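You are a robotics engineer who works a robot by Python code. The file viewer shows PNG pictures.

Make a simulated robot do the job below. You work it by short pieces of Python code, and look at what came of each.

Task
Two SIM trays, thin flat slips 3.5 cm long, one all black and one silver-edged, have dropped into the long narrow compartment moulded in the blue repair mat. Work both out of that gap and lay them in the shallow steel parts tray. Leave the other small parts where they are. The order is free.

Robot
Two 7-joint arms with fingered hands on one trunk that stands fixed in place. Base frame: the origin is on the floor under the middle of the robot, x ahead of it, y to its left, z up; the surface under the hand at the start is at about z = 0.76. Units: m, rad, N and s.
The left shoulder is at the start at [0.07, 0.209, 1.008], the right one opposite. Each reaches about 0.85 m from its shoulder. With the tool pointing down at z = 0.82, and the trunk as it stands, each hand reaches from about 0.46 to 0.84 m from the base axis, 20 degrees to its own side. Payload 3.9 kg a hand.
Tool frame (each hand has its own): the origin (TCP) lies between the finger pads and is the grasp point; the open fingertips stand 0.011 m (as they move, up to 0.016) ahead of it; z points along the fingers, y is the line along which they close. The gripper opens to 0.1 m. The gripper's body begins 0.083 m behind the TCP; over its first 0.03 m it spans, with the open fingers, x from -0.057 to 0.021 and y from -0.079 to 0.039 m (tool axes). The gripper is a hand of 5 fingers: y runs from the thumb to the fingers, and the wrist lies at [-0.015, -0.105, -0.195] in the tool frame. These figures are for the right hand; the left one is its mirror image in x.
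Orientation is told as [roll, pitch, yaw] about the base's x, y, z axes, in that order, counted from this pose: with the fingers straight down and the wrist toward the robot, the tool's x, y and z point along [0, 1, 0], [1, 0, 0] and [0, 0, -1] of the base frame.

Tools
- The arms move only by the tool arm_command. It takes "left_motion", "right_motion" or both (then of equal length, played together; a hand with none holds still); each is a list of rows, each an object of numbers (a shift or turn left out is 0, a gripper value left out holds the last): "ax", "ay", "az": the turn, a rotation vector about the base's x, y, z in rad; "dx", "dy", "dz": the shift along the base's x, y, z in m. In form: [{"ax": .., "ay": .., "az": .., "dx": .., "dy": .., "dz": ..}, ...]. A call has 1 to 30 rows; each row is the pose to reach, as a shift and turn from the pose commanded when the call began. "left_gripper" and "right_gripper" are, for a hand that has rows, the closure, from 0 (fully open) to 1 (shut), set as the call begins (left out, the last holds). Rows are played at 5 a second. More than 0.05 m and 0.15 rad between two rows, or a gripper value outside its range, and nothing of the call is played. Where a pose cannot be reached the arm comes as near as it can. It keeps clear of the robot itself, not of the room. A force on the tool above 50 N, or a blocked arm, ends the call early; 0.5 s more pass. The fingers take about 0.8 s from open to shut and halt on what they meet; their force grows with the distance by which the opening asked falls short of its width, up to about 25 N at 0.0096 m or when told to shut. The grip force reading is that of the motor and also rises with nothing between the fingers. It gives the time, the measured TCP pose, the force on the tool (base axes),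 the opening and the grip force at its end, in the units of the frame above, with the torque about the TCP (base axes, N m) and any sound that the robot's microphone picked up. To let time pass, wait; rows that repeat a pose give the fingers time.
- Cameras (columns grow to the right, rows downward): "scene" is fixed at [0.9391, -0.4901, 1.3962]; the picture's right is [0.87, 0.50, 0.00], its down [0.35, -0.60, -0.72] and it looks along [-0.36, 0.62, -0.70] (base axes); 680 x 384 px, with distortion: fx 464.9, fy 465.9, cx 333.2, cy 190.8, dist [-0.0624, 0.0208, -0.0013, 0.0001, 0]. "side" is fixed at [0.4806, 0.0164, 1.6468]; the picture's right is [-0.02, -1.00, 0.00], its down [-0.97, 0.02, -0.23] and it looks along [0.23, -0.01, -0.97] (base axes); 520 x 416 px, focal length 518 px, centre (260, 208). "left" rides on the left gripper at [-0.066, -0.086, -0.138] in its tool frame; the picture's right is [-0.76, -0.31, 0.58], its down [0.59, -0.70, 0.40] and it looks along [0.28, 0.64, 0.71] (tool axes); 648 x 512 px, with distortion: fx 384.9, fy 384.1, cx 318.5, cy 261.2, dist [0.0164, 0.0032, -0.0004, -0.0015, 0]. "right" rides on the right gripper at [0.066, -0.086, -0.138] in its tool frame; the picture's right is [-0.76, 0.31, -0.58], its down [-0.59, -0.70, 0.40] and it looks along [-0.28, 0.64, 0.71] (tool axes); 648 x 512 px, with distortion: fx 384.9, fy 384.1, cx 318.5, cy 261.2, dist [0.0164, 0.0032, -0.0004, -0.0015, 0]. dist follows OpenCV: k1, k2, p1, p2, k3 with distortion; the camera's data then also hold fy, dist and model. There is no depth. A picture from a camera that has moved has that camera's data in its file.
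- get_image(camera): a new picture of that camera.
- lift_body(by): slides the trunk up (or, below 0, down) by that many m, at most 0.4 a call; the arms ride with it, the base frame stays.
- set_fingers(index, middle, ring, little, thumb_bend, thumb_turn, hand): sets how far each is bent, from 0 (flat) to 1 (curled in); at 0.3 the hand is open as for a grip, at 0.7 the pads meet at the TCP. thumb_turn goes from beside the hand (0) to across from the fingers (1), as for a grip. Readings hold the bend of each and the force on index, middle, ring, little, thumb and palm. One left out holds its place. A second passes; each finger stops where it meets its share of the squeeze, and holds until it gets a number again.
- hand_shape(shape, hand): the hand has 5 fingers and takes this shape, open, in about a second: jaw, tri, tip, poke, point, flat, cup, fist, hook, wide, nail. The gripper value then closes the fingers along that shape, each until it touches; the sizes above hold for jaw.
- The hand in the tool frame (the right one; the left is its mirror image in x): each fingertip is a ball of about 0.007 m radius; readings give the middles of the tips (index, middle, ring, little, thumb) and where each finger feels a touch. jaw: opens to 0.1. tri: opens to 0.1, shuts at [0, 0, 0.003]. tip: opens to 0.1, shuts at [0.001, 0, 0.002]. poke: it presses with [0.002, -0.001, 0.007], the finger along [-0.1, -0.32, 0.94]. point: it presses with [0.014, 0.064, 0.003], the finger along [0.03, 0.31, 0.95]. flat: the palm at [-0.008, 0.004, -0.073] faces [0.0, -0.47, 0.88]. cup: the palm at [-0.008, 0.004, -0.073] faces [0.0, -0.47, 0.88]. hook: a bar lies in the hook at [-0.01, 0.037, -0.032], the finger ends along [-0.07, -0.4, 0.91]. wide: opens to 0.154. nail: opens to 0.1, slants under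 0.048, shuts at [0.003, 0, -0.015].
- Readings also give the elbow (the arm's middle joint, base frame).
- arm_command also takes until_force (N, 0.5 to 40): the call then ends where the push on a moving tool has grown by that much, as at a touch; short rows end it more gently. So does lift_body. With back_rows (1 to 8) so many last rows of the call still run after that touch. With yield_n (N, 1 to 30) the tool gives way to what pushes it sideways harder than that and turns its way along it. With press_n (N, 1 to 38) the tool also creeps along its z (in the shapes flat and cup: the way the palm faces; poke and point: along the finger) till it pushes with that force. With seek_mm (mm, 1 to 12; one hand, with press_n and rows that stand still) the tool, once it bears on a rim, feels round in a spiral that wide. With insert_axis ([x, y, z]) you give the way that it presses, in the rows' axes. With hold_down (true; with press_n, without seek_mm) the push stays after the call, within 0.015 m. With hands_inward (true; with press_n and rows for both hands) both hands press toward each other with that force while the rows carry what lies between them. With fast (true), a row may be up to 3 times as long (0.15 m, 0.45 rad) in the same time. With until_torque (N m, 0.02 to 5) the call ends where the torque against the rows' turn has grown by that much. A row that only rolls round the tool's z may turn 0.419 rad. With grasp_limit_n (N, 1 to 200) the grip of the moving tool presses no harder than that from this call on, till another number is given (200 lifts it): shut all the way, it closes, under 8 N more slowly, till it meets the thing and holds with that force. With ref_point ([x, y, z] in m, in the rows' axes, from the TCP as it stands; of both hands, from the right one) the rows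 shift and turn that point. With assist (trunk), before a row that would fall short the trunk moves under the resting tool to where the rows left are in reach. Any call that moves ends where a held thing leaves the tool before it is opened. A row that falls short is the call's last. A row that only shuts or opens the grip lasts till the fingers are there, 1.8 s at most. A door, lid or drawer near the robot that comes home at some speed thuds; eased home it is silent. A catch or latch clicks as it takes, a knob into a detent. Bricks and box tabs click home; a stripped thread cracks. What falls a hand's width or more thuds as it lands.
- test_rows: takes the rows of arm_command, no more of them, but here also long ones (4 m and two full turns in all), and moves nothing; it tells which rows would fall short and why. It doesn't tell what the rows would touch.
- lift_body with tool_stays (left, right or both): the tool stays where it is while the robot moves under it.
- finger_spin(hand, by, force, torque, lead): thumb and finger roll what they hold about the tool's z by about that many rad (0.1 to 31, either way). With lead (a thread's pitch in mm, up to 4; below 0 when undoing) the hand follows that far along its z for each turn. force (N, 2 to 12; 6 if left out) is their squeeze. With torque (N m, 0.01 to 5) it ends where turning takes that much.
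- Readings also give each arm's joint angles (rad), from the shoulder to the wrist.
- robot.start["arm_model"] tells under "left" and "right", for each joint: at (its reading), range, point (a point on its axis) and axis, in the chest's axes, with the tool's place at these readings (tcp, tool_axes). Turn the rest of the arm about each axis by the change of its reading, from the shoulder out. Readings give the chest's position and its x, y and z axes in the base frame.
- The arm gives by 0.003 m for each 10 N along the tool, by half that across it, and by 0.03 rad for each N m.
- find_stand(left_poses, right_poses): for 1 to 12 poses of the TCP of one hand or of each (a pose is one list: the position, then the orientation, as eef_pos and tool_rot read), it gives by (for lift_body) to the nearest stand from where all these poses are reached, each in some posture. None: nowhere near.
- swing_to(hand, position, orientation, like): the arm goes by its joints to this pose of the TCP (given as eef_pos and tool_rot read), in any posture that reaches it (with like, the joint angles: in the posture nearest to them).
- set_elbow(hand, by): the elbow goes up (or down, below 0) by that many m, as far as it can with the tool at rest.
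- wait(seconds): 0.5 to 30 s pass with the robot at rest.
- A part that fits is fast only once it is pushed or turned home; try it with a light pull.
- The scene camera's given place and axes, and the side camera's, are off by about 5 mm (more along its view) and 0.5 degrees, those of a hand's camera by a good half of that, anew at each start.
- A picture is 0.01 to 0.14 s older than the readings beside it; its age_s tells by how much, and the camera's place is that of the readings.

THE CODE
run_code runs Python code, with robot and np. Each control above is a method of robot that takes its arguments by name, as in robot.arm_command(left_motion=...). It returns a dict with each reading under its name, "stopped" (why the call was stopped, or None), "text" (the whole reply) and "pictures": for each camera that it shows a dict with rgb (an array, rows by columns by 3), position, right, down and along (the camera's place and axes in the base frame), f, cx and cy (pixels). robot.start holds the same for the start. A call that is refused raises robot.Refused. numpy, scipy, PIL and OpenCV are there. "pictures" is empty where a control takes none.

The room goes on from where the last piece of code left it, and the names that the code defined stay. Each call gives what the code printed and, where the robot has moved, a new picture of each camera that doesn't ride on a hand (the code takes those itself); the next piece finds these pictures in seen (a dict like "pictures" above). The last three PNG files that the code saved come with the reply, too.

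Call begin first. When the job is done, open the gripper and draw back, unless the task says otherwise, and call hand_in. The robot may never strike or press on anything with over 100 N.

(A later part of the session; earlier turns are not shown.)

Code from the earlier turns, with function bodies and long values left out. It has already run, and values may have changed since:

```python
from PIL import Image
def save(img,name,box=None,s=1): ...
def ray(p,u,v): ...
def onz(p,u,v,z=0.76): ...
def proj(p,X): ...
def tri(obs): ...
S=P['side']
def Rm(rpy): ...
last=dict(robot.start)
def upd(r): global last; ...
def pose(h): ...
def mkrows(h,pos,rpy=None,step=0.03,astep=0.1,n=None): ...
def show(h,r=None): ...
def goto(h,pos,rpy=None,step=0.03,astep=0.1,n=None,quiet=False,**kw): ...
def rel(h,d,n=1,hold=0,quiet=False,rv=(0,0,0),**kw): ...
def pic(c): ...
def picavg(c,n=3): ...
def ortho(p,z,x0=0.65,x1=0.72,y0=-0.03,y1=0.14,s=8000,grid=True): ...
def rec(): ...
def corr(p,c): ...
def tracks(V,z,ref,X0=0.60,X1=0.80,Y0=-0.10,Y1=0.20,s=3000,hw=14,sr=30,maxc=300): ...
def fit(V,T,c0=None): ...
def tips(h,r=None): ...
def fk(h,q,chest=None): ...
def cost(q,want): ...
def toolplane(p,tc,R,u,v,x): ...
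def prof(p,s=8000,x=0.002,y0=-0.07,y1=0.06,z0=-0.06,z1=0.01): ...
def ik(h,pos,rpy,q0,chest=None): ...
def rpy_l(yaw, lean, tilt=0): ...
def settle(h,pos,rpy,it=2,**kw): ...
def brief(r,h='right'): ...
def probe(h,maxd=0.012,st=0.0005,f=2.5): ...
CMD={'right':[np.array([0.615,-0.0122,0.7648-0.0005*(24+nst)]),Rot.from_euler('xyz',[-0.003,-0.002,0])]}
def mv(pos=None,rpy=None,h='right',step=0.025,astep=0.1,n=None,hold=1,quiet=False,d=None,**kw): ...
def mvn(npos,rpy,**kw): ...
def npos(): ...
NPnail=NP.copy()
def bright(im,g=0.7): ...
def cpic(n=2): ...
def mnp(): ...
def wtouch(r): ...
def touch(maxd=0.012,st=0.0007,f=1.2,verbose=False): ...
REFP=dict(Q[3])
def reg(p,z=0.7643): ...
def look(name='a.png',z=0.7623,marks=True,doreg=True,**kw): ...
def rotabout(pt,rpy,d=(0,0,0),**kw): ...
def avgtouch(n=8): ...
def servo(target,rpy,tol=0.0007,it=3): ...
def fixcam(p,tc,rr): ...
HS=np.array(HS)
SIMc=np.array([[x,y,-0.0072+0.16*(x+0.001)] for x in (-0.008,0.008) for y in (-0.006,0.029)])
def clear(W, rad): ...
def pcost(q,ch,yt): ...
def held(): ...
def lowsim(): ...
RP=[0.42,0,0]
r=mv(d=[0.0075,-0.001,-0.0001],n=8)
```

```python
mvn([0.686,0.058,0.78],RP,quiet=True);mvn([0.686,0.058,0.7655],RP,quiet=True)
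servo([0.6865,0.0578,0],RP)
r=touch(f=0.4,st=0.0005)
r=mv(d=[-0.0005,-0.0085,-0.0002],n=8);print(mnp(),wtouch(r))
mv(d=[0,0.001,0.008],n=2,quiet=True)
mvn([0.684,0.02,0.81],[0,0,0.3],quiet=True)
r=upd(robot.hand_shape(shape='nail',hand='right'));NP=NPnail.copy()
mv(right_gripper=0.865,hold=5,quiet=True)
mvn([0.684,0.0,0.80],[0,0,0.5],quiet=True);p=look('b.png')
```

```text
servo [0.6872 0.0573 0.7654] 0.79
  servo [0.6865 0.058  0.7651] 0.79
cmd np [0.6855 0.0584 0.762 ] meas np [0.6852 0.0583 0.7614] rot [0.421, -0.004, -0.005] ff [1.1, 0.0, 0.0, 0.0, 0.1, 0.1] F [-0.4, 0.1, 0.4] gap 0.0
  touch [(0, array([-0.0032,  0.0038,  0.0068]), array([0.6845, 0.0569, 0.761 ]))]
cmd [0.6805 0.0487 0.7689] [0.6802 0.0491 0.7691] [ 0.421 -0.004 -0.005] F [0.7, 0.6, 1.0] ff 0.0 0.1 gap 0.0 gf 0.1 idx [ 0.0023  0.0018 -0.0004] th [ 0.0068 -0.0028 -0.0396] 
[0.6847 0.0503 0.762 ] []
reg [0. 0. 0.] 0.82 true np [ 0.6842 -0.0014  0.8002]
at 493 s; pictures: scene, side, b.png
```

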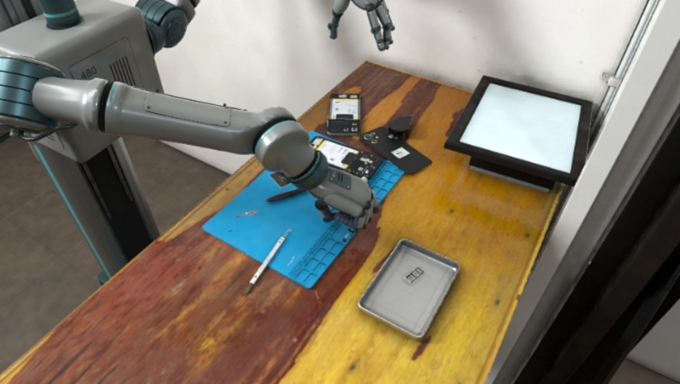

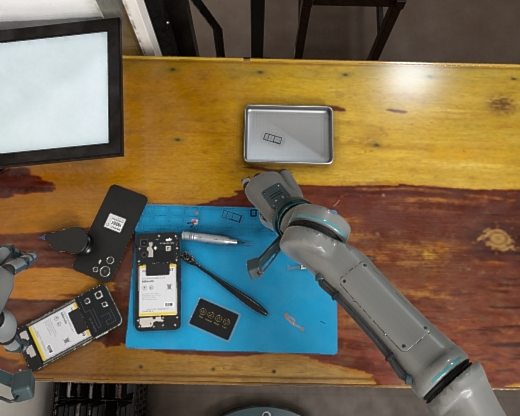

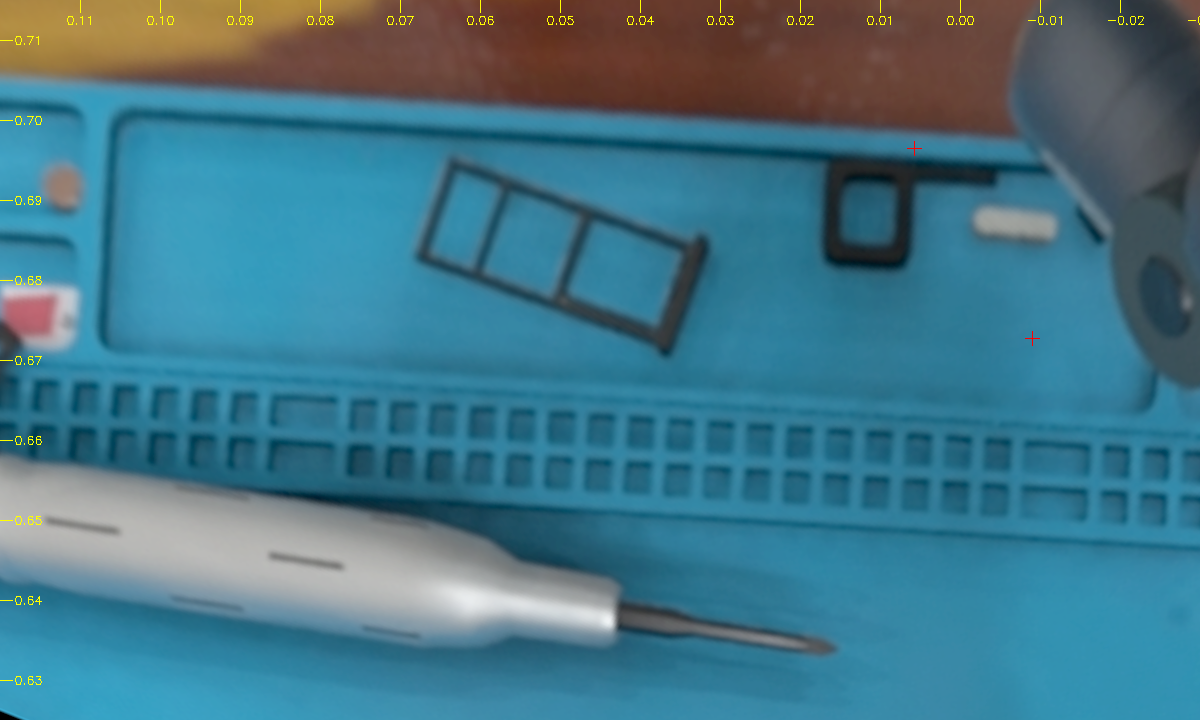

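```python
RG=rpy_l(1.18,0.16,0.012)
mvn([0.678,0.040,0.79],RG,quiet=True)
mvn([0.678,0.040,0.767],RG);print(last['right_joint angles'])
servo([0.6785,0.0395,0],RG)
r=touch(verbose=True,f=2.5,st=0.0006)
avgtouch(3)
p=look('b.png')
```

```text
cmd [0.6797 0.0392 0.7596] [0.6802 0.0388 0.7603] [0.161 0.007 1.182] F [-0.7, -0.4, -0.1] ff 0.0 0.0 gap 0.0137 gf 0.1 idx [ 0.0033  0.0141 -0.0156] th [ 0.0018 -0.0138 -0.015 ] 
[1.634, -0.082, 1.218, 0.267, -0.188, -1.471, -0.483]
  servo [0.6794 0.039  0.7677] 0.71
  servo [0.6795 0.0391 0.7679] 0.7
  servo [0.6783 0.0396 0.7672] 0.69
[0.6768 0.0397 0.7673] [0.0, 0.0, 0.0, 0.1, 0.1, 0.0]
[0.6769 0.0402 0.7663] [0.0, 0.1, 0.0, 0.1, 0.1, 0.0]
[0.6768 0.0401 0.766 ] [0.0, 0.0, 0.0, 0.0, 0.1, 0.1]
[0.677  0.04   0.7641] [0.0, 0.0, 0.0, 0.0, 0.1, 0.1]
[0.6769 0.04   0.7641] [0.0, 0.0, 0.1, 0.0, 0.1, 0.0]
[0.6772 0.0395 0.7632] [0.1, 0.0, 0.1, 0.0, 0.1, 0.0]
[0.6777 0.0403 0.7632] [0.1, 0.1, 0.1, 0.0, 0.0, 0.0]
[0.6777 0.0402 0.7631] [0.0, 0.0, 0.0, 0.0, 0.1, 0.0]
[0.6769 0.0409 0.7631] [2.1, 0.0, 0.0, 0.1, 0.3, 0.0]
[0.6769 0.0409 0.7631] [0.6, 0.1, 0.0, 0.1, 1.9, 0.0]
[0.6768 0.0408 0.7631] [2.3, 0.0, 0.1, 0.1, 1.7, 0.0]
cmd np [0.6765 0.0407 0.7604] meas np [0.6768 0.0408 0.7631] rot [0.157, 0.005, 1.179] ff [2.3, 0.0, 0.1, 0.1, 1.7, 0.0] F [1.3, -0.6, 2.9] gap 0.0135
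  touch [(0, array([-0.0014,  0.0119, -0.007 ]), array([0.6853, 0.0502, 0.7623])), (4, array([-0.002 , -0.0162, -0.0075]), array([0.6752, 0.024 , 0.7629]))]
{0: (array([-0.001 ,  0.0125, -0.0068]), 3), 4: (array([-0.0015, -0.0165, -0.0075]), 3)} F [ 0.48 -0.25  3.96] np [0.6768 0.0407 0.763 ] gap 0.0151 ff [3.1, 0.0, 0.0, 0.0, 0.5, 0.0]
reg [ 0.0006 -0.0006  0.    ] 0.67 true np [0.6774 0.0401 0.763 ]
at 505 s; pictures: scene, side, b.png
```

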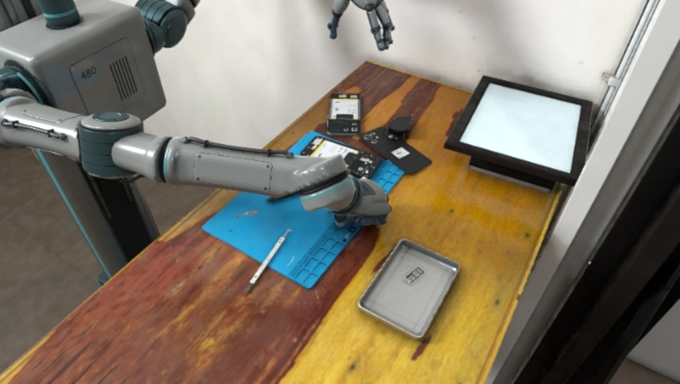

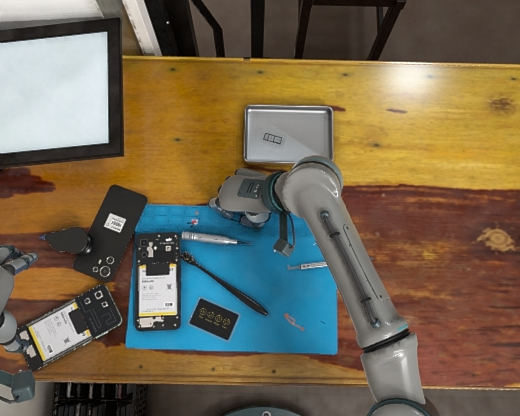

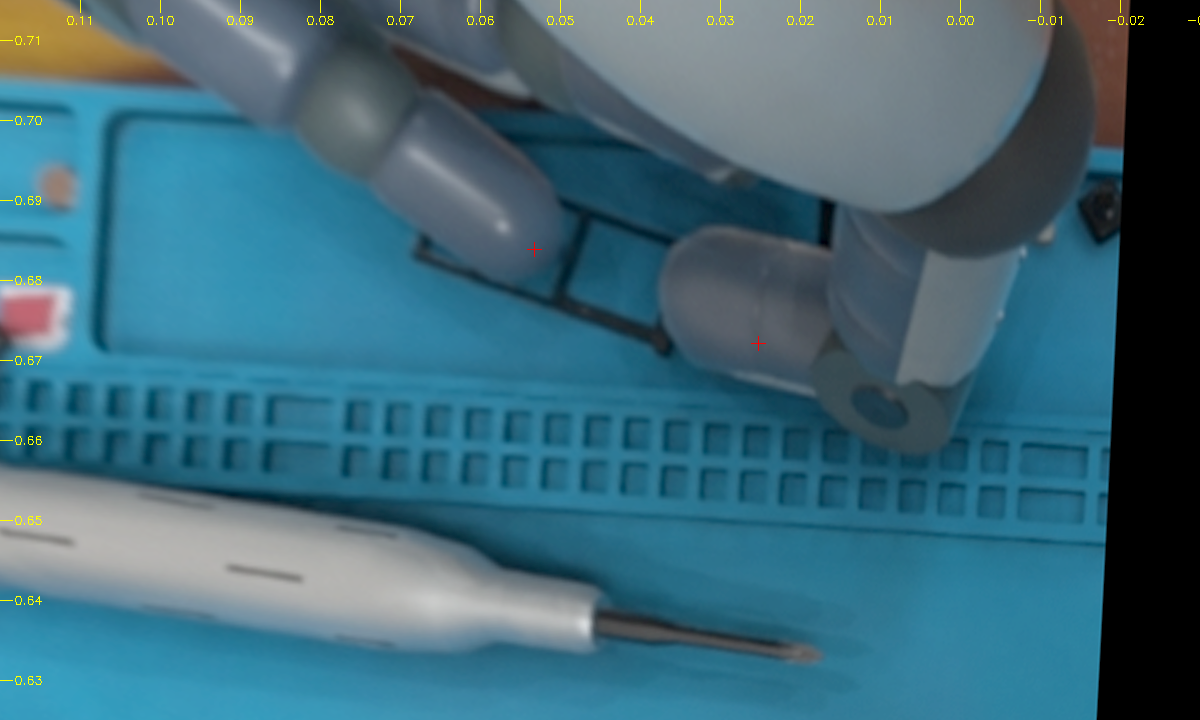

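```python
r=mv(right_gripper=0.895,hold=5);avgtouch(2)
tl=0.012
for i in range(3):
    ff=last['right_finger forces']
    if ff[0]>ff[4] and ff[0]>1: break
    tl+=0.008;RG=rpy_l(1.18,0.16,tl)
    r=rotabout(npos(),RG,quiet=True);print(tl);avgtouch(2)
r=mv(right_gripper=1.0,grasp_limit_n=3,press_n=3,hold=10);print(mnp(),wtouch(r))
avgtouch(4)
p=look('a.png')
```

```text
cmd [0.6782 0.0399 0.753 ] [0.6783 0.0399 0.7554] [0.156 0.008 1.179] F [-0.8, -0.5, 3.9] ff 3.3 3.4 gap 0.0098 gf 0.3 idx [ 0.0036  0.0121 -0.015 ] th [ 0.0031 -0.0122 -0.0151] 
{0: (array([-0.0011,  0.01  , -0.0077]), 2), 4: (array([-0.0009, -0.0113, -0.0077]), 2)} F [-0.44 -0.26  3.63] np [0.6767 0.0407 0.7628] gap 0.0098 ff [3.2, 0.0, 0.0, 0.1, 3.4, 0.0]
0.02
{0: (array([-0.0006,  0.0103, -0.008 ]), 2), 4: (array([-0.0008, -0.01  , -0.0078]), 2)} F [0.06 0.26 3.78] np [0.6766 0.0406 0.7628] gap 0.0098 ff [3.6, 0.1, 0.0, 0.0, 2.7, 0.0]
cmd [0.6784 0.04   0.754 ] [0.6784 0.04   0.754 ] [0.162 0.013 1.181] F [0.5, -1.2, 2.3] ff 5.0 3.8 gap 0.0094 gf 2.9 idx [ 0.0036  0.0121 -0.015 ] th [ 0.0031 -0.0122 -0.0151] 
[0.6767 0.0408 0.7614] [(0, array([-0.0009,  0.0096, -0.008 ]), array([0.6841, 0.0481, 0.7616])), (4, array([ 0.0004, -0.0076, -0.0074]), array([0.6763, 0.0328, 0.7615]))]
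{0: (array([-0.001 ,  0.0099, -0.0078]), 4), 4: (array([ 0.0009, -0.0081, -0.008 ]), 4)} F [ 0.84 -0.15  2.6 ] np [0.6767 0.0409 0.7614] gap 0.0094 ff [5.0, 0.0, 0.0, 0.0, 3.9, 0.1]
reg [0.0011 0.0003 0.    ] 0.66 true np [0.6779 0.0411 0.7614]
at 513 s; pictures: scene, side, a.png
```

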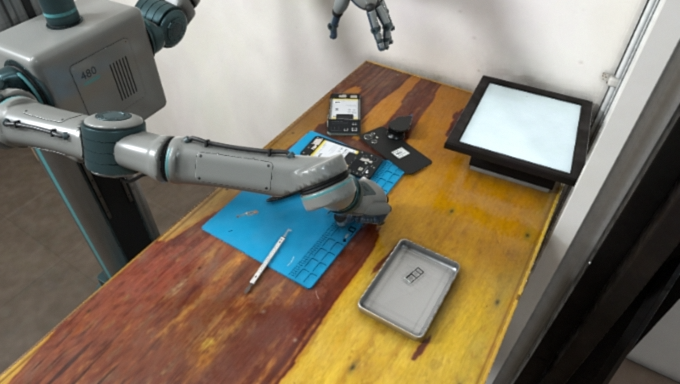

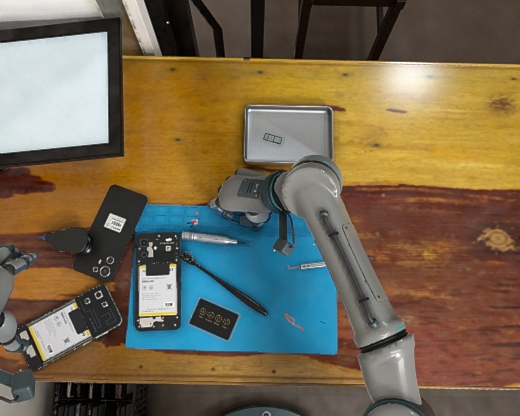

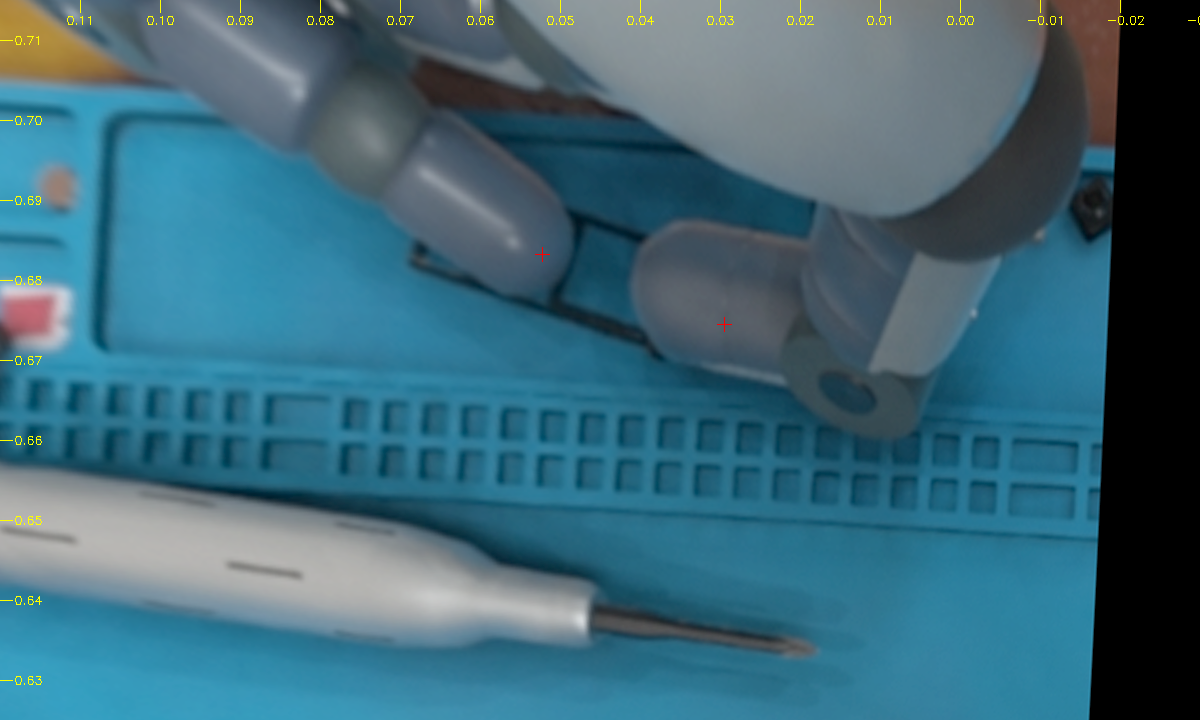

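```python
ok=True
for i in range(9):
    r=mv(d=[0,0,0.0005],quiet=True)
    if r['stopped']: print(r['stopped']);ok=False;break
    avgtouch(1)
    if last['right_finger_gap']<0.006: ok=False;break
if ok:
    r=mv(d=[0,0,0.006],n=6)
    if not r['stopped']: r=mv(d=[0,0,0.018],n=8)
p=cpic();save(bright(p['rgb']),'a.png',(200,220,420,480),4)
```

```text
{0: (array([-0.0011,  0.0092, -0.0073]), 1), 4: (array([ 0.0007, -0.0079, -0.0075]), 1)} F [ 1.2  -0.11  2.68] np [0.6767 0.0409 0.7614] gap 0.0094 ff [5.1, 0.0, 0.0, 0.0, 3.9, 0.0]
{0: (array([-0.0012,  0.01  , -0.0084]), 1), 4: (array([ 0.001 , -0.0061, -0.0085]), 1)} F [-0.41 -0.19  0.63] np [0.6757 0.0413 0.7617] gap 0.0091 ff [3.6, 0.0, 0.0, 0.1, 3.0, 0.0]
{0: (array([-0.0016,  0.0098, -0.0077]), 1), 4: (array([ 0.0011, -0.0074, -0.0084]), 1)} F [-0.18  0.37  0.44] np [0.6758 0.0412 0.7618] gap 0.0091 ff [3.2, 0.0, 0.0, 0.0, 2.8, 0.1]
{0: (array([-0.0008,  0.0098, -0.0068]), 1), 4: (array([ 0.0012, -0.0073, -0.0078]), 1)} F [-0.46  0.06 -0.2 ] np [0.6752 0.042  0.7622] gap 0.009 ff [2.6, 0.0, 0.0, 0.0, 2.6, 0.0]
{0: (array([-0.0011,  0.0104, -0.0083]), 1), 4: (array([ 0.001 , -0.0075, -0.0078]), 1)} F [-0.03 -0.25 -0.22] np [0.6752 0.042  0.7621] gap 0.009 ff [2.6, 0.0, 0.0, 0.1, 2.6, 0.0]
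{0: (array([-0.001 ,  0.0105, -0.0083]), 1), 4: (array([ 0.0008, -0.0068, -0.0073]), 1)} F [ 0.06 -0.02  0.37] np [0.6762 0.0418 0.763 ] gap 0.009 ff [2.6, 0.0, 0.0, 0.0, 2.6, 0.0]
{0: (array([-0.0015,  0.0102, -0.0084]), 1), 4: (array([ 0.0021, -0.0073, -0.0082]), 1)} F [-0.38 -0.26 -0.37] np [0.6762 0.0418 0.7629] gap 0.009 ff [2.6, 0.0, 0.0, 0.0, 2.5, 0.0]
{0: (array([-0.0011,  0.0095, -0.0078]), 1), 4: (array([ 0.0001, -0.0069, -0.0079]), 1)} F [-0.29 -0.24 -0.03] np [0.6768 0.0408 0.7636] gap 0.009 ff [2.6, 0.0, 0.0, 0.1, 2.6, 0.0]
{0: (array([-0.0013,  0.0101, -0.0087]), 1), 4: (array([-0.0003, -0.007 , -0.0085]), 1)} F [-0.23  0.5  -0.2 ] np [0.6768 0.0408 0.7635] gap 0.009 ff [2.6, 0.0, 0.1, 0.1, 2.6, 0.0]
cmd [0.6784 0.04   0.7645] [0.677  0.0408 0.7628] [0.16  0.014 1.18 ] F [0.3, 0.9, -0.4] ff 2.6 2.6 gap 0.009 gf 3.6 idx [ 0.0036  0.0121 -0.015 ] th [ 0.0031 -0.0122 -0.0151] 
cmd [0.6784 0.04   0.7825] [0.676  0.0404 0.7822] [0.162 0.012 1.179] F [0.9, -0.3, -0.5] ff 2.7 2.6 gap 0.009 gf 2.9 idx [ 0.0036  0.0121 -0.015 ] th [ 0.0031 -0.0122 -0.0151]
at 526 s; pictures: scene, side, a.png
```

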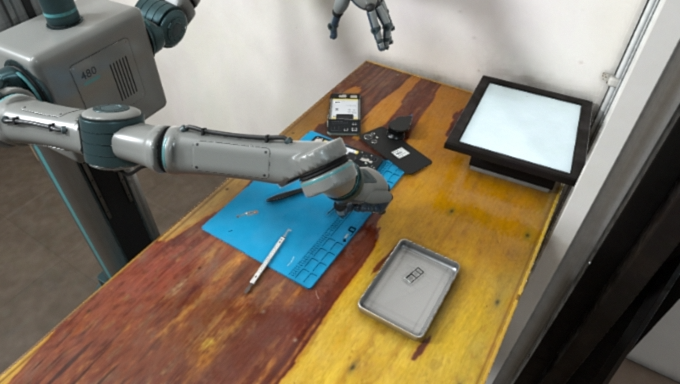

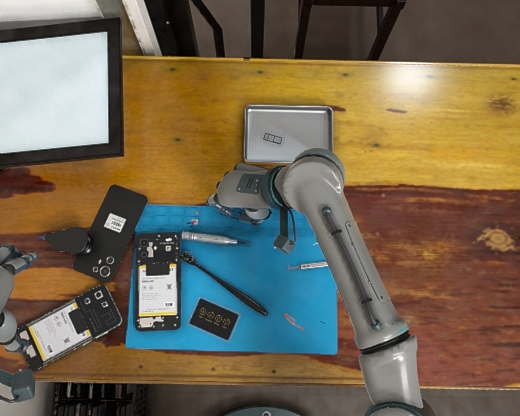

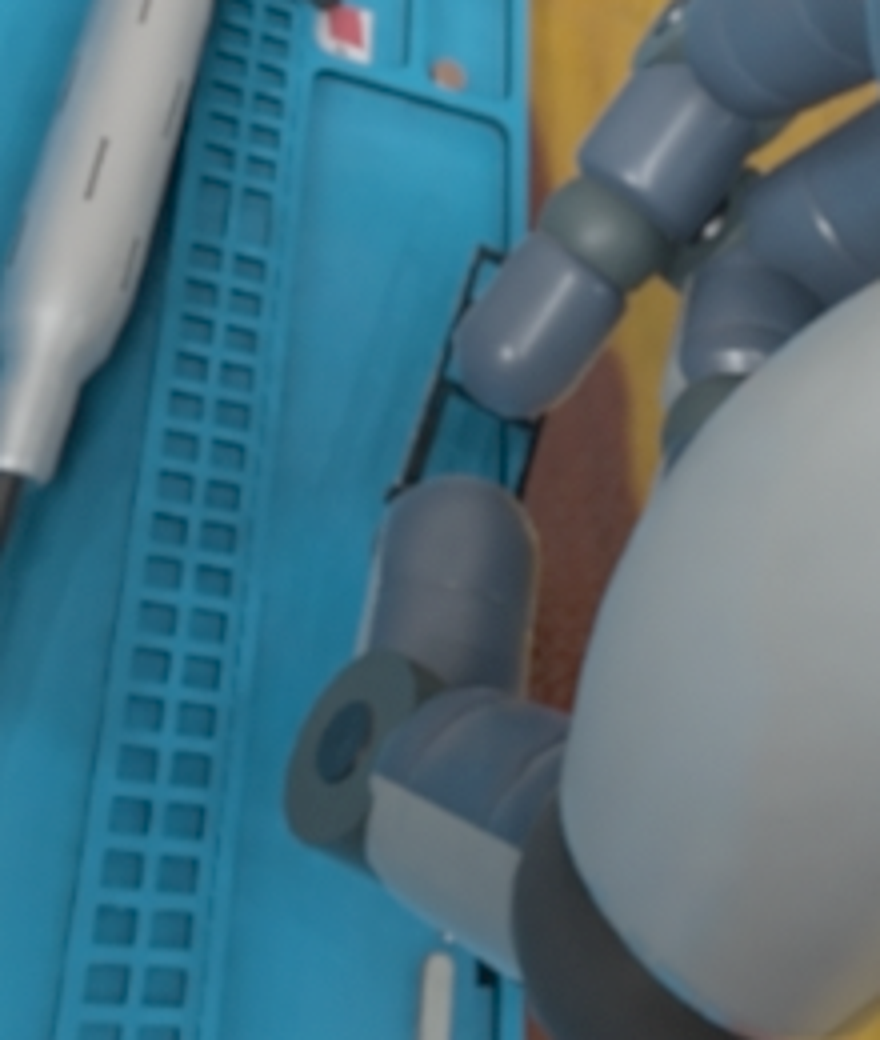

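```python
RP2=rpy_l(1.22,-0.74,0.04);tg=np.array([0.8255,-0.078,0.7655])
R=Rm(RP2);cl,_=clear(tg+HS[:,:3]@R.T,HS[:,3]);print(cl.round(4));print(tg+SIMc@R.T)
print(robot.test_rows(right_motion=mkrows('right',tg,RP2))['text'].split('\n')[0])
r=mvn([0.680,0.035,0.796],rpy_l(1.2,-0.25,0.02),step=0.004,astep=0.025)
if held():
    r=mv((CMD['right'][0]+tg+[0,0,0.03])/2,rpy_l(1.21,-0.495,0.03),step=0.004,astep=0.025)
if held():
    r=mv(tg+[0,0,0.03],RP2,step=0.004,astep=0.025)
p=cpic();save(bright(p['rgb']),'b.png',None,2)
```

```text
[0.0059 0.0061 0.0078 0.0127 0.0094 0.0046 0.0048 0.0057 0.0118 0.0187 0.0304 0.0046 0.0137 0.0197 0.0257 0.0251 0.0245 0.0417 0.0411 0.0405 0.057
 0.0564 0.0558 0.0289 0.1111 0.0628]
[[ 0.8237 -0.0834  0.7772]
 [ 0.8366 -0.0508  0.7762]
 [ 0.8142 -0.08    0.7645]
 [ 0.8271 -0.0475  0.7635]]
every row is in reach
cmd [0.6843 0.0332 0.79  ] [0.6831 0.0334 0.789 ] [-0.247  0.013  1.196] F [0.4, -0.1, -0.3] ff 2.6 2.7 gap 0.009 gf 2.8 idx [ 0.0036  0.0121 -0.015 ] th [ 0.0031 -0.0122 -0.0151] 
cmd [ 0.7549 -0.0224  0.7927] [ 0.7549 -0.0225  0.7912] [-0.489  0.021  1.193] F [-0.5, 0.6, -0.1] ff 2.6 2.6 gap 0.009 gf 3.0 idx [ 0.0036  0.0121 -0.015 ] th [ 0.0031 -0.0122 -0.0151] 
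cmd [ 0.8255 -0.078   0.7955] [ 0.8238 -0.0778  0.7938] [-0.742  0.025  1.193] F [0.9, -0.6, -0.2] ff 2.6 2.5 gap 0.009 gf 3.2 idx [ 0.0036  0.0121 -0.015 ] th [ 0.0031 -0.0122 -0.0151]
at 540 s; pictures: scene, side, b.png
```

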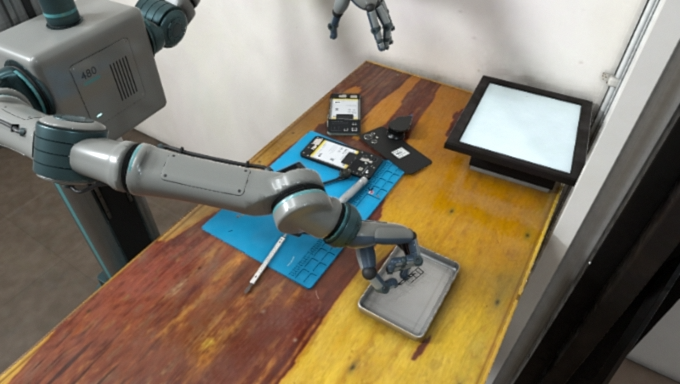

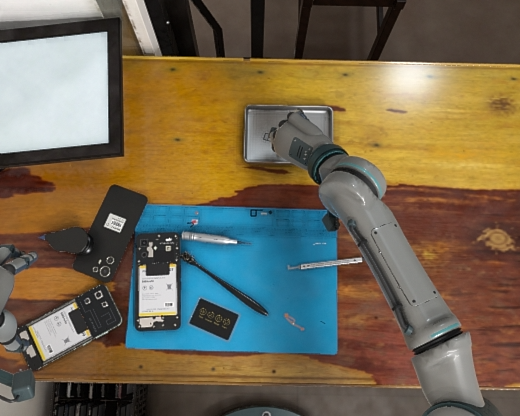

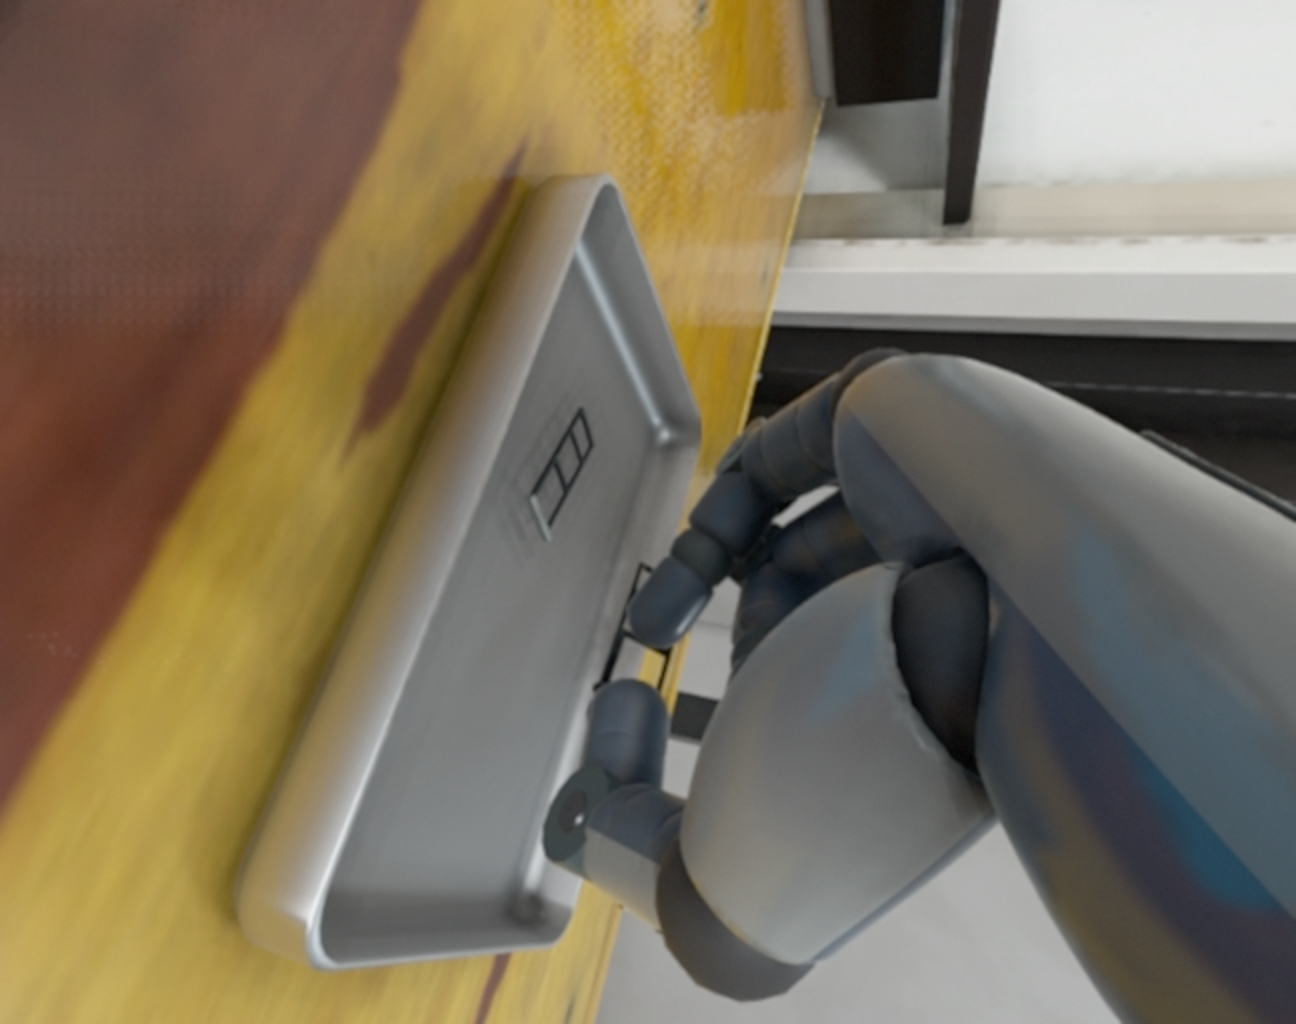

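```python
r=mv(d=[0,0,-0.014],n=5)
for i in range(14):
    r=mv(d=[0,0,-0.0012],quiet=True)
    print(round(lowsim(),4),r['right_finger forces'],r['right_contact_force'],r['right_finger_gap'],r['stopped'])
    if not held() or lowsim()<0.7642 or r['right_contact_force'][2]>2 or abs(r['right_finger forces'][4]-r['right_finger forces'][0])>0.6: break
p=cpic();save(bright(p['rgb']),'b.png',None,2)
```

```text
cmd [ 0.8255 -0.078   0.7815] [ 0.8254 -0.0797  0.7818] [-0.743  0.025  1.193] F [-0.8, 0.5, -1.0] ff 2.7 2.6 gap 0.009 gf 3.5 idx [ 0.0036  0.0121 -0.015 ] th [ 0.0031 -0.0122 -0.0151] 
0.7772 [2.7, 0.0, 0.1, 0.0, 2.5, 0.0] [-1.0, -0.3, -0.1] 0.009 None
0.7763 [2.7, 0.1, 0.0, 0.0, 2.6, 0.0] [-0.3, -0.9, 0.5] 0.009 None
0.7745 [2.7, 0.1, 0.0, 0.0, 2.6, 0.0] [0.2, 0.0, 0.2] 0.009 None
0.7753 [2.7, 0.0, 0.0, 0.1, 2.6, 0.0] [-0.6, 0.5, 0.7] 0.009 None
0.7725 [2.8, 0.0, 0.1, 0.1, 2.6, 0.0] [-0.6, -0.2, -0.4] 0.009 None
0.7711 [2.7, 0.1, 0.1, 0.0, 2.7, 0.0] [-0.8, -0.2, -0.5] 0.009 None
0.7693 [2.7, 0.0, 0.0, 0.1, 2.6, 0.0] [0.3, -0.4, -0.1] 0.009 None
0.7705 [2.6, 0.0, 0.1, 0.0, 2.6, 0.0] [0.4, 0.0, 0.1] 0.009 None
0.7683 [2.7, 0.0, 0.0, 0.1, 2.6, 0.1] [0.0, 0.3, 0.7] 0.009 None
0.7676 [2.8, 0.1, 0.0, 0.0, 2.6, 0.0] [-0.4, 1.2, -0.3] 0.009 None
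0.7638 [2.6, 0.0, 0.0, 0.0, 2.7, 0.0] [0.4, -0.4, -0.3] 0.009 None
at 547 s; pictures: scene, side, b.png
```

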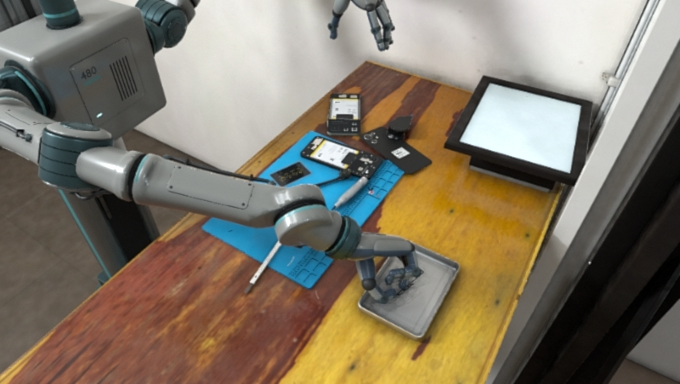

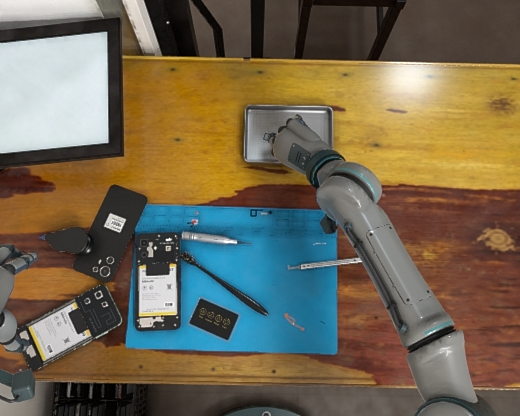

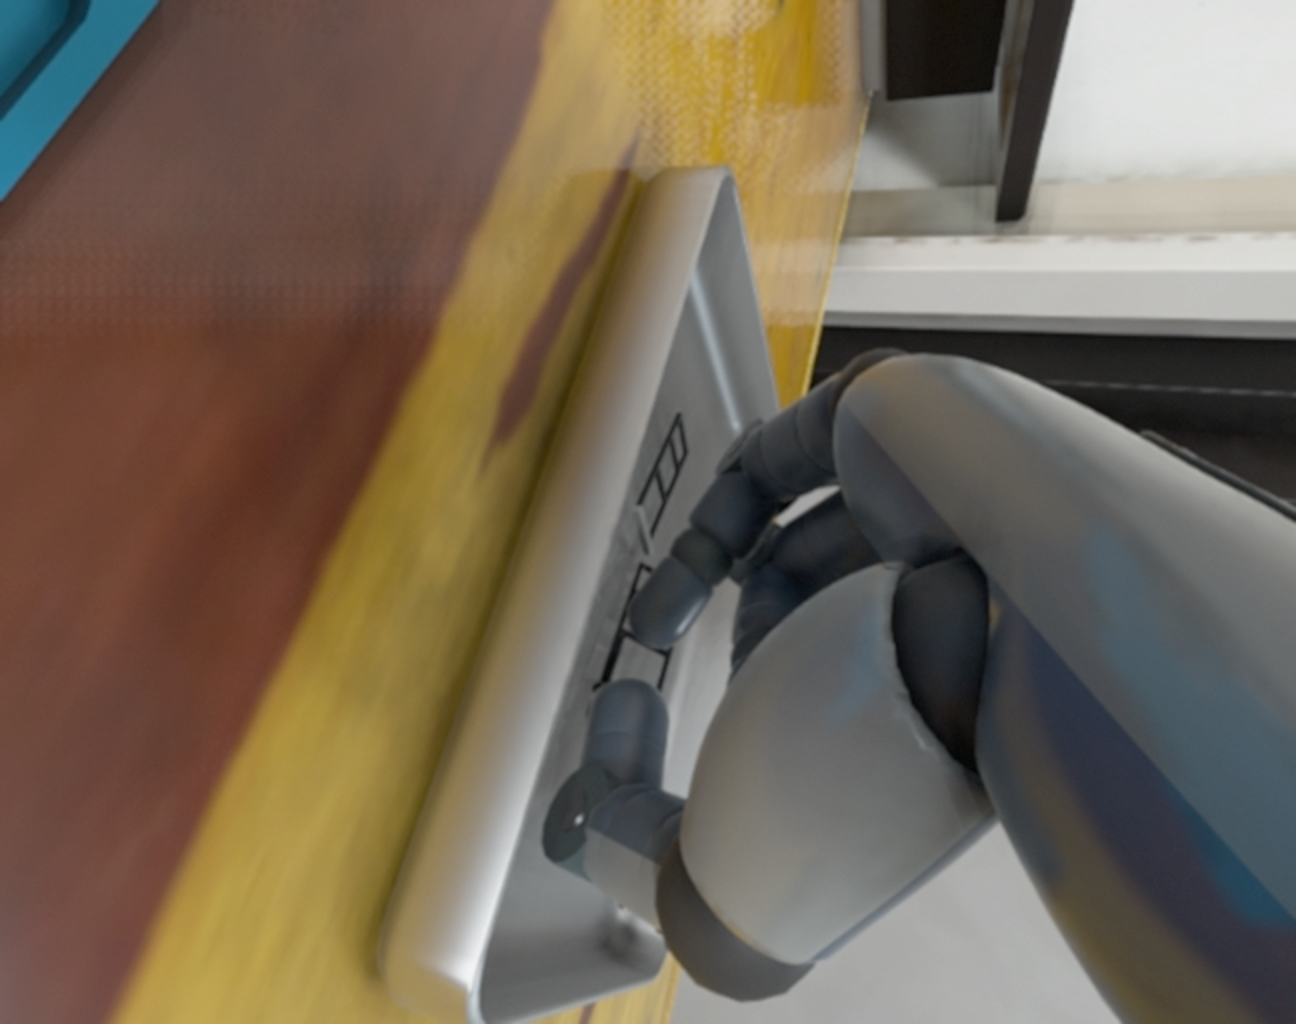

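```python
r=mv(right_gripper=0.85,hold=5)
r=mv(d=[0,0,0.012],n=5)
r=mv(d=[0,0,0.03],n=3)
mvn([0.75,-0.11,0.83],[0,0,0.0])
p=cpic();save(bright(p['rgb']),'c.png',None,2)
mvn([0.70,0.0,0.81],[0,0,0.4]);p=look('a.png',x0=0.62,x1=0.715,y0=-0.035,y1=0.145,s=7000,marks=False)
Image.fromarray(bright(ortho(REFP,0.7623,0.62,0.715,-0.035,0.145,7000))).save('b.png')
```

```text
cmd [ 0.8255 -0.078   0.7683] [ 0.8249 -0.0774  0.7657] [-0.742  0.024  1.193] F [-0.8, -0.1, 0.3] ff 0.1 0.1 gap 0.0162 gf 0.1 idx [ 0.0022  0.0147 -0.0148] th [ 0.0035 -0.0158 -0.015 ] 
cmd [ 0.8255 -0.078   0.7803] [ 0.8243 -0.0776  0.7804] [-0.742  0.024  1.193] F [-0.2, 0.0, -0.2] ff 0.0 0.1 gap 0.0162 gf 0.0 idx [ 0.0022  0.0147 -0.0148] th [ 0.0035 -0.0158 -0.015 ] 
cmd [ 0.8255 -0.078   0.8103] [ 0.8233 -0.0787  0.8084] [-0.742  0.024  1.193] F [-0.4, -0.1, 0.0] ff 0.1 0.0 gap 0.0162 gf 0.1 idx [ 0.0022  0.0147 -0.0148] th [ 0.0035 -0.0158 -0.015 ] 
cmd [ 0.75  -0.113  0.823] [ 0.749  -0.113   0.8218] [ 0.    -0.005 -0.005] F [-0.6, -0.3, -0.1] ff 0.0 0.0 gap 0.0162 gf 0.1 idx [ 0.0022  0.0147 -0.0148] th [ 0.0035 -0.0158 -0.015 ] 
cmd [ 0.7012 -0.0028  0.803 ] [ 0.6983 -0.004   0.802 ] [-0.005 -0.004  0.401] F [0.1, 0.4, 0.2] ff 0.1 0.0 gap 0.0162 gf 0.0 idx [ 0.0022  0.0147 -0.0148] th [ 0.0035 -0.0158 -0.015 ] 
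reg [-0.0005 -0.0005  0.    ] 0.86 true np [ 0.6966 -0.0017  0.809 ]
at 556 s; pictures: scene, side, c.png, a.png, b.png
```

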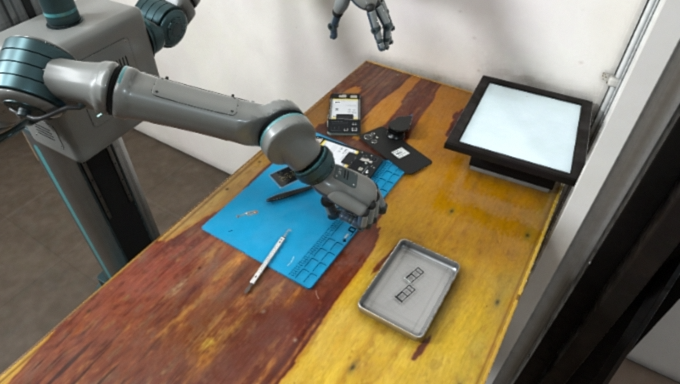

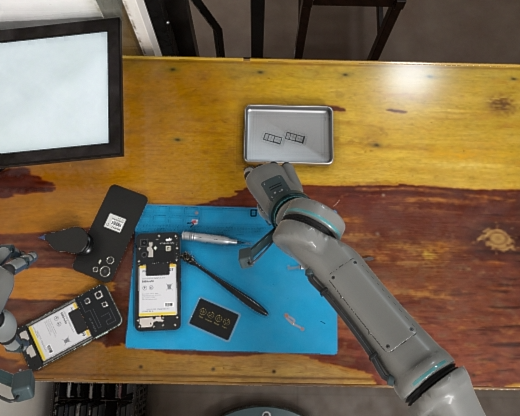

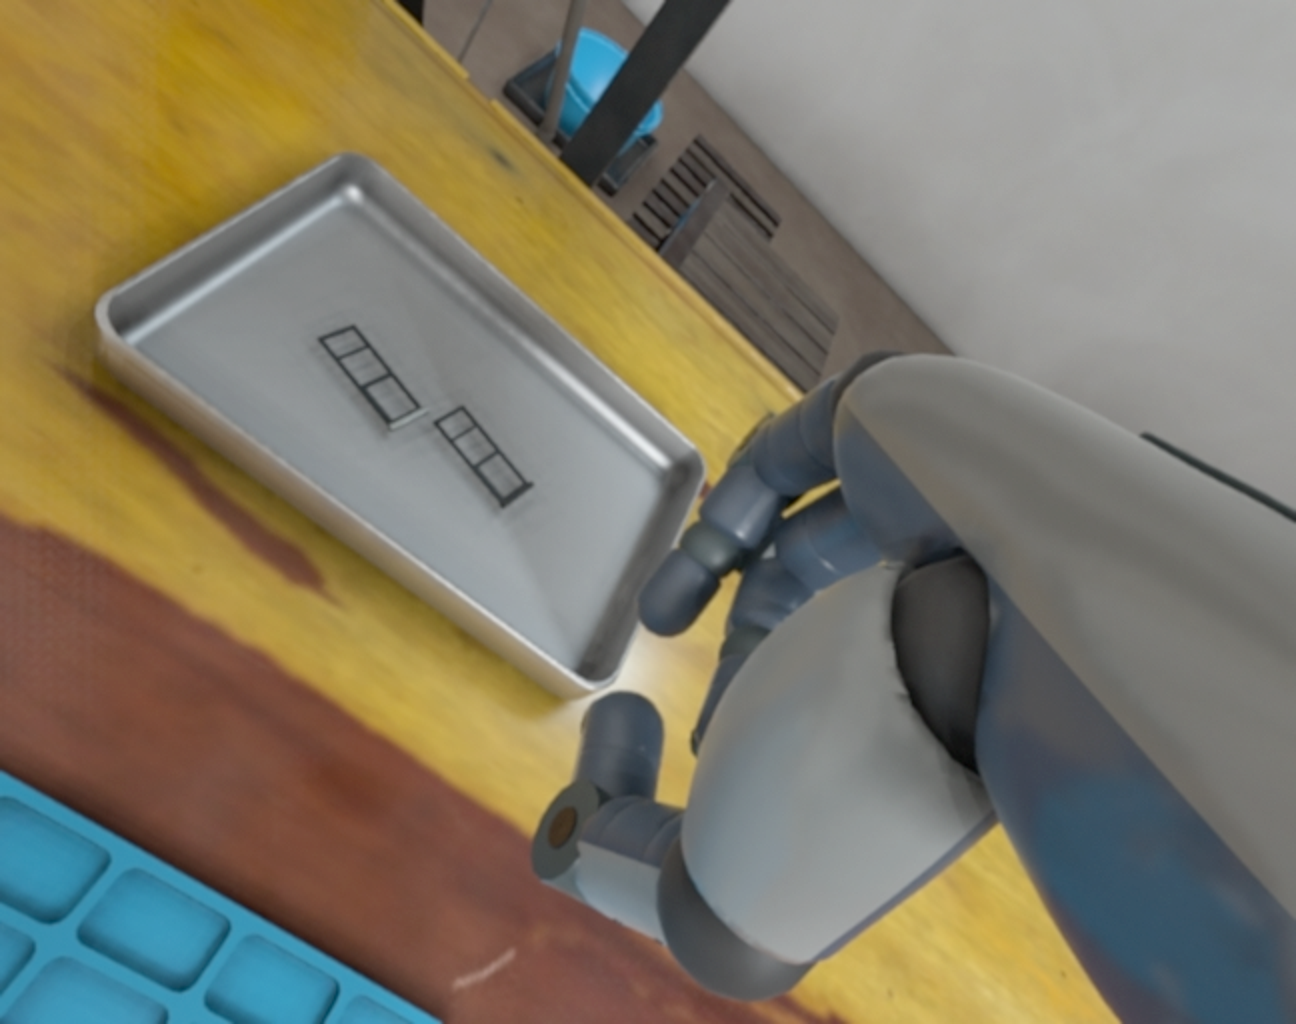

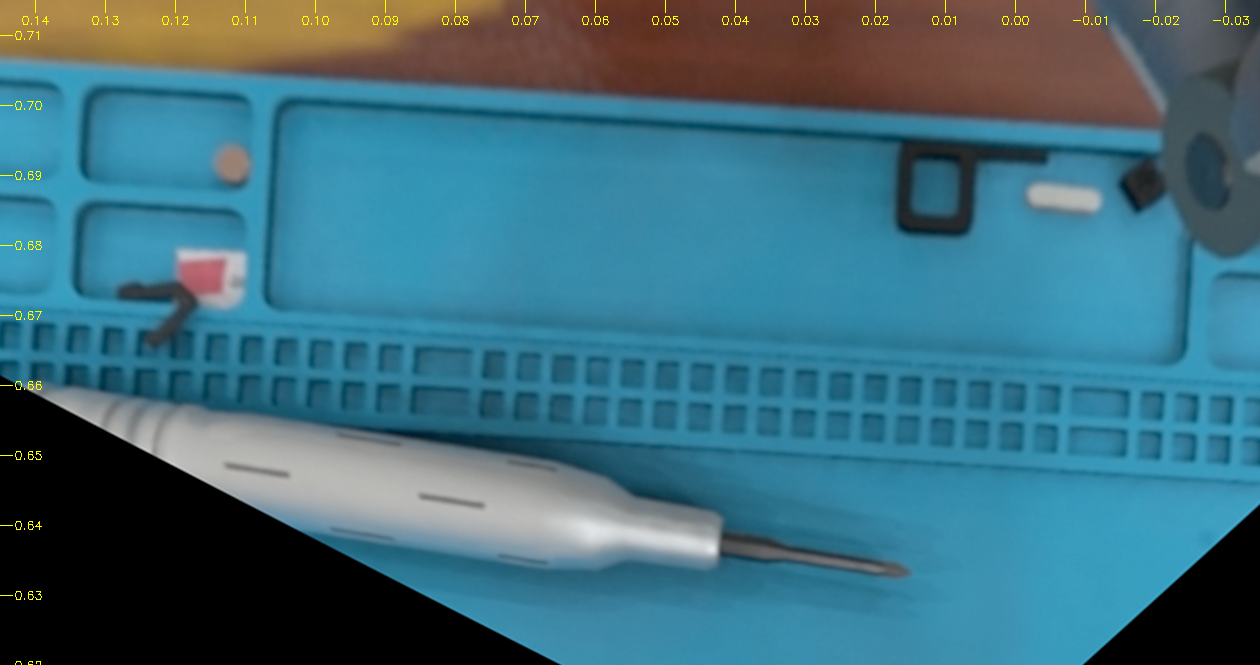

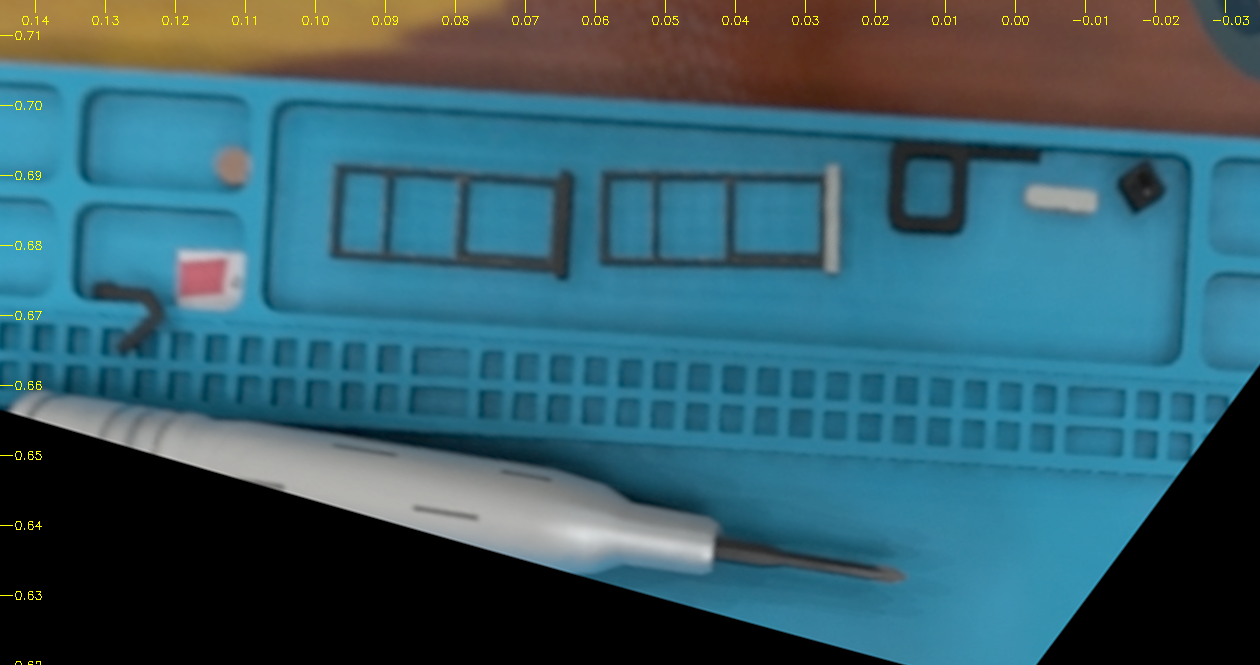

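```python
mvn([0.66,-0.05,0.92],[0,0,0],quiet=True)
mv([0.57,-0.22,0.96],[0,0,0],right_gripper=0.0)
r=upd(robot.hand_shape(shape='jaw',hand='right'))
r=upd(robot.lift_body(by=0.06));show('right');show('left')
s=pic('side')
a=np.array(Image.fromarray(S['rgb']).crop((110,90,390,370)).resize((840,840),Image.BICUBIC))
b=np.array(Image.fromarray(s['rgb']).crop((110,90,390,370)).resize((840,840),Image.BICUBIC))
Image.fromarray(np.hstack([a,b])).save('a.png')
```

```text
cmd [ 0.57 -0.22  0.96] [ 0.5694 -0.2194  0.9604] [ 0.006 -0.003  0.001] F [0.2, -0.6, -0.8] ff 0.0 0.1 gap 0.0997 gf 0.1 idx [ 0.0008  0.0541 -0.0008] th [-0.0011 -0.0572  0.0026] 
right t 561.9 pos [0.5704, -0.2188, 1.0187] rot [0.006, -0.001, 0.001] F [1.8, -0.1, -0.6] gap 0.0999 gf 0.1 ff [0.0, 0.0, 0.0, 0.1, 0.0, 0.0] stop None
left t 561.9 pos [0.5325, 0.3142, 1.0196] rot [0.0, 0.001, 0.008] F [0.2, -0.4, 0.6] gap 0.0996 gf 0.1 ff [0.0, 0.0, 0.0, 0.0, 0.0, 0.1] stop None
at 562 s; pictures: scene, side, a.png
```

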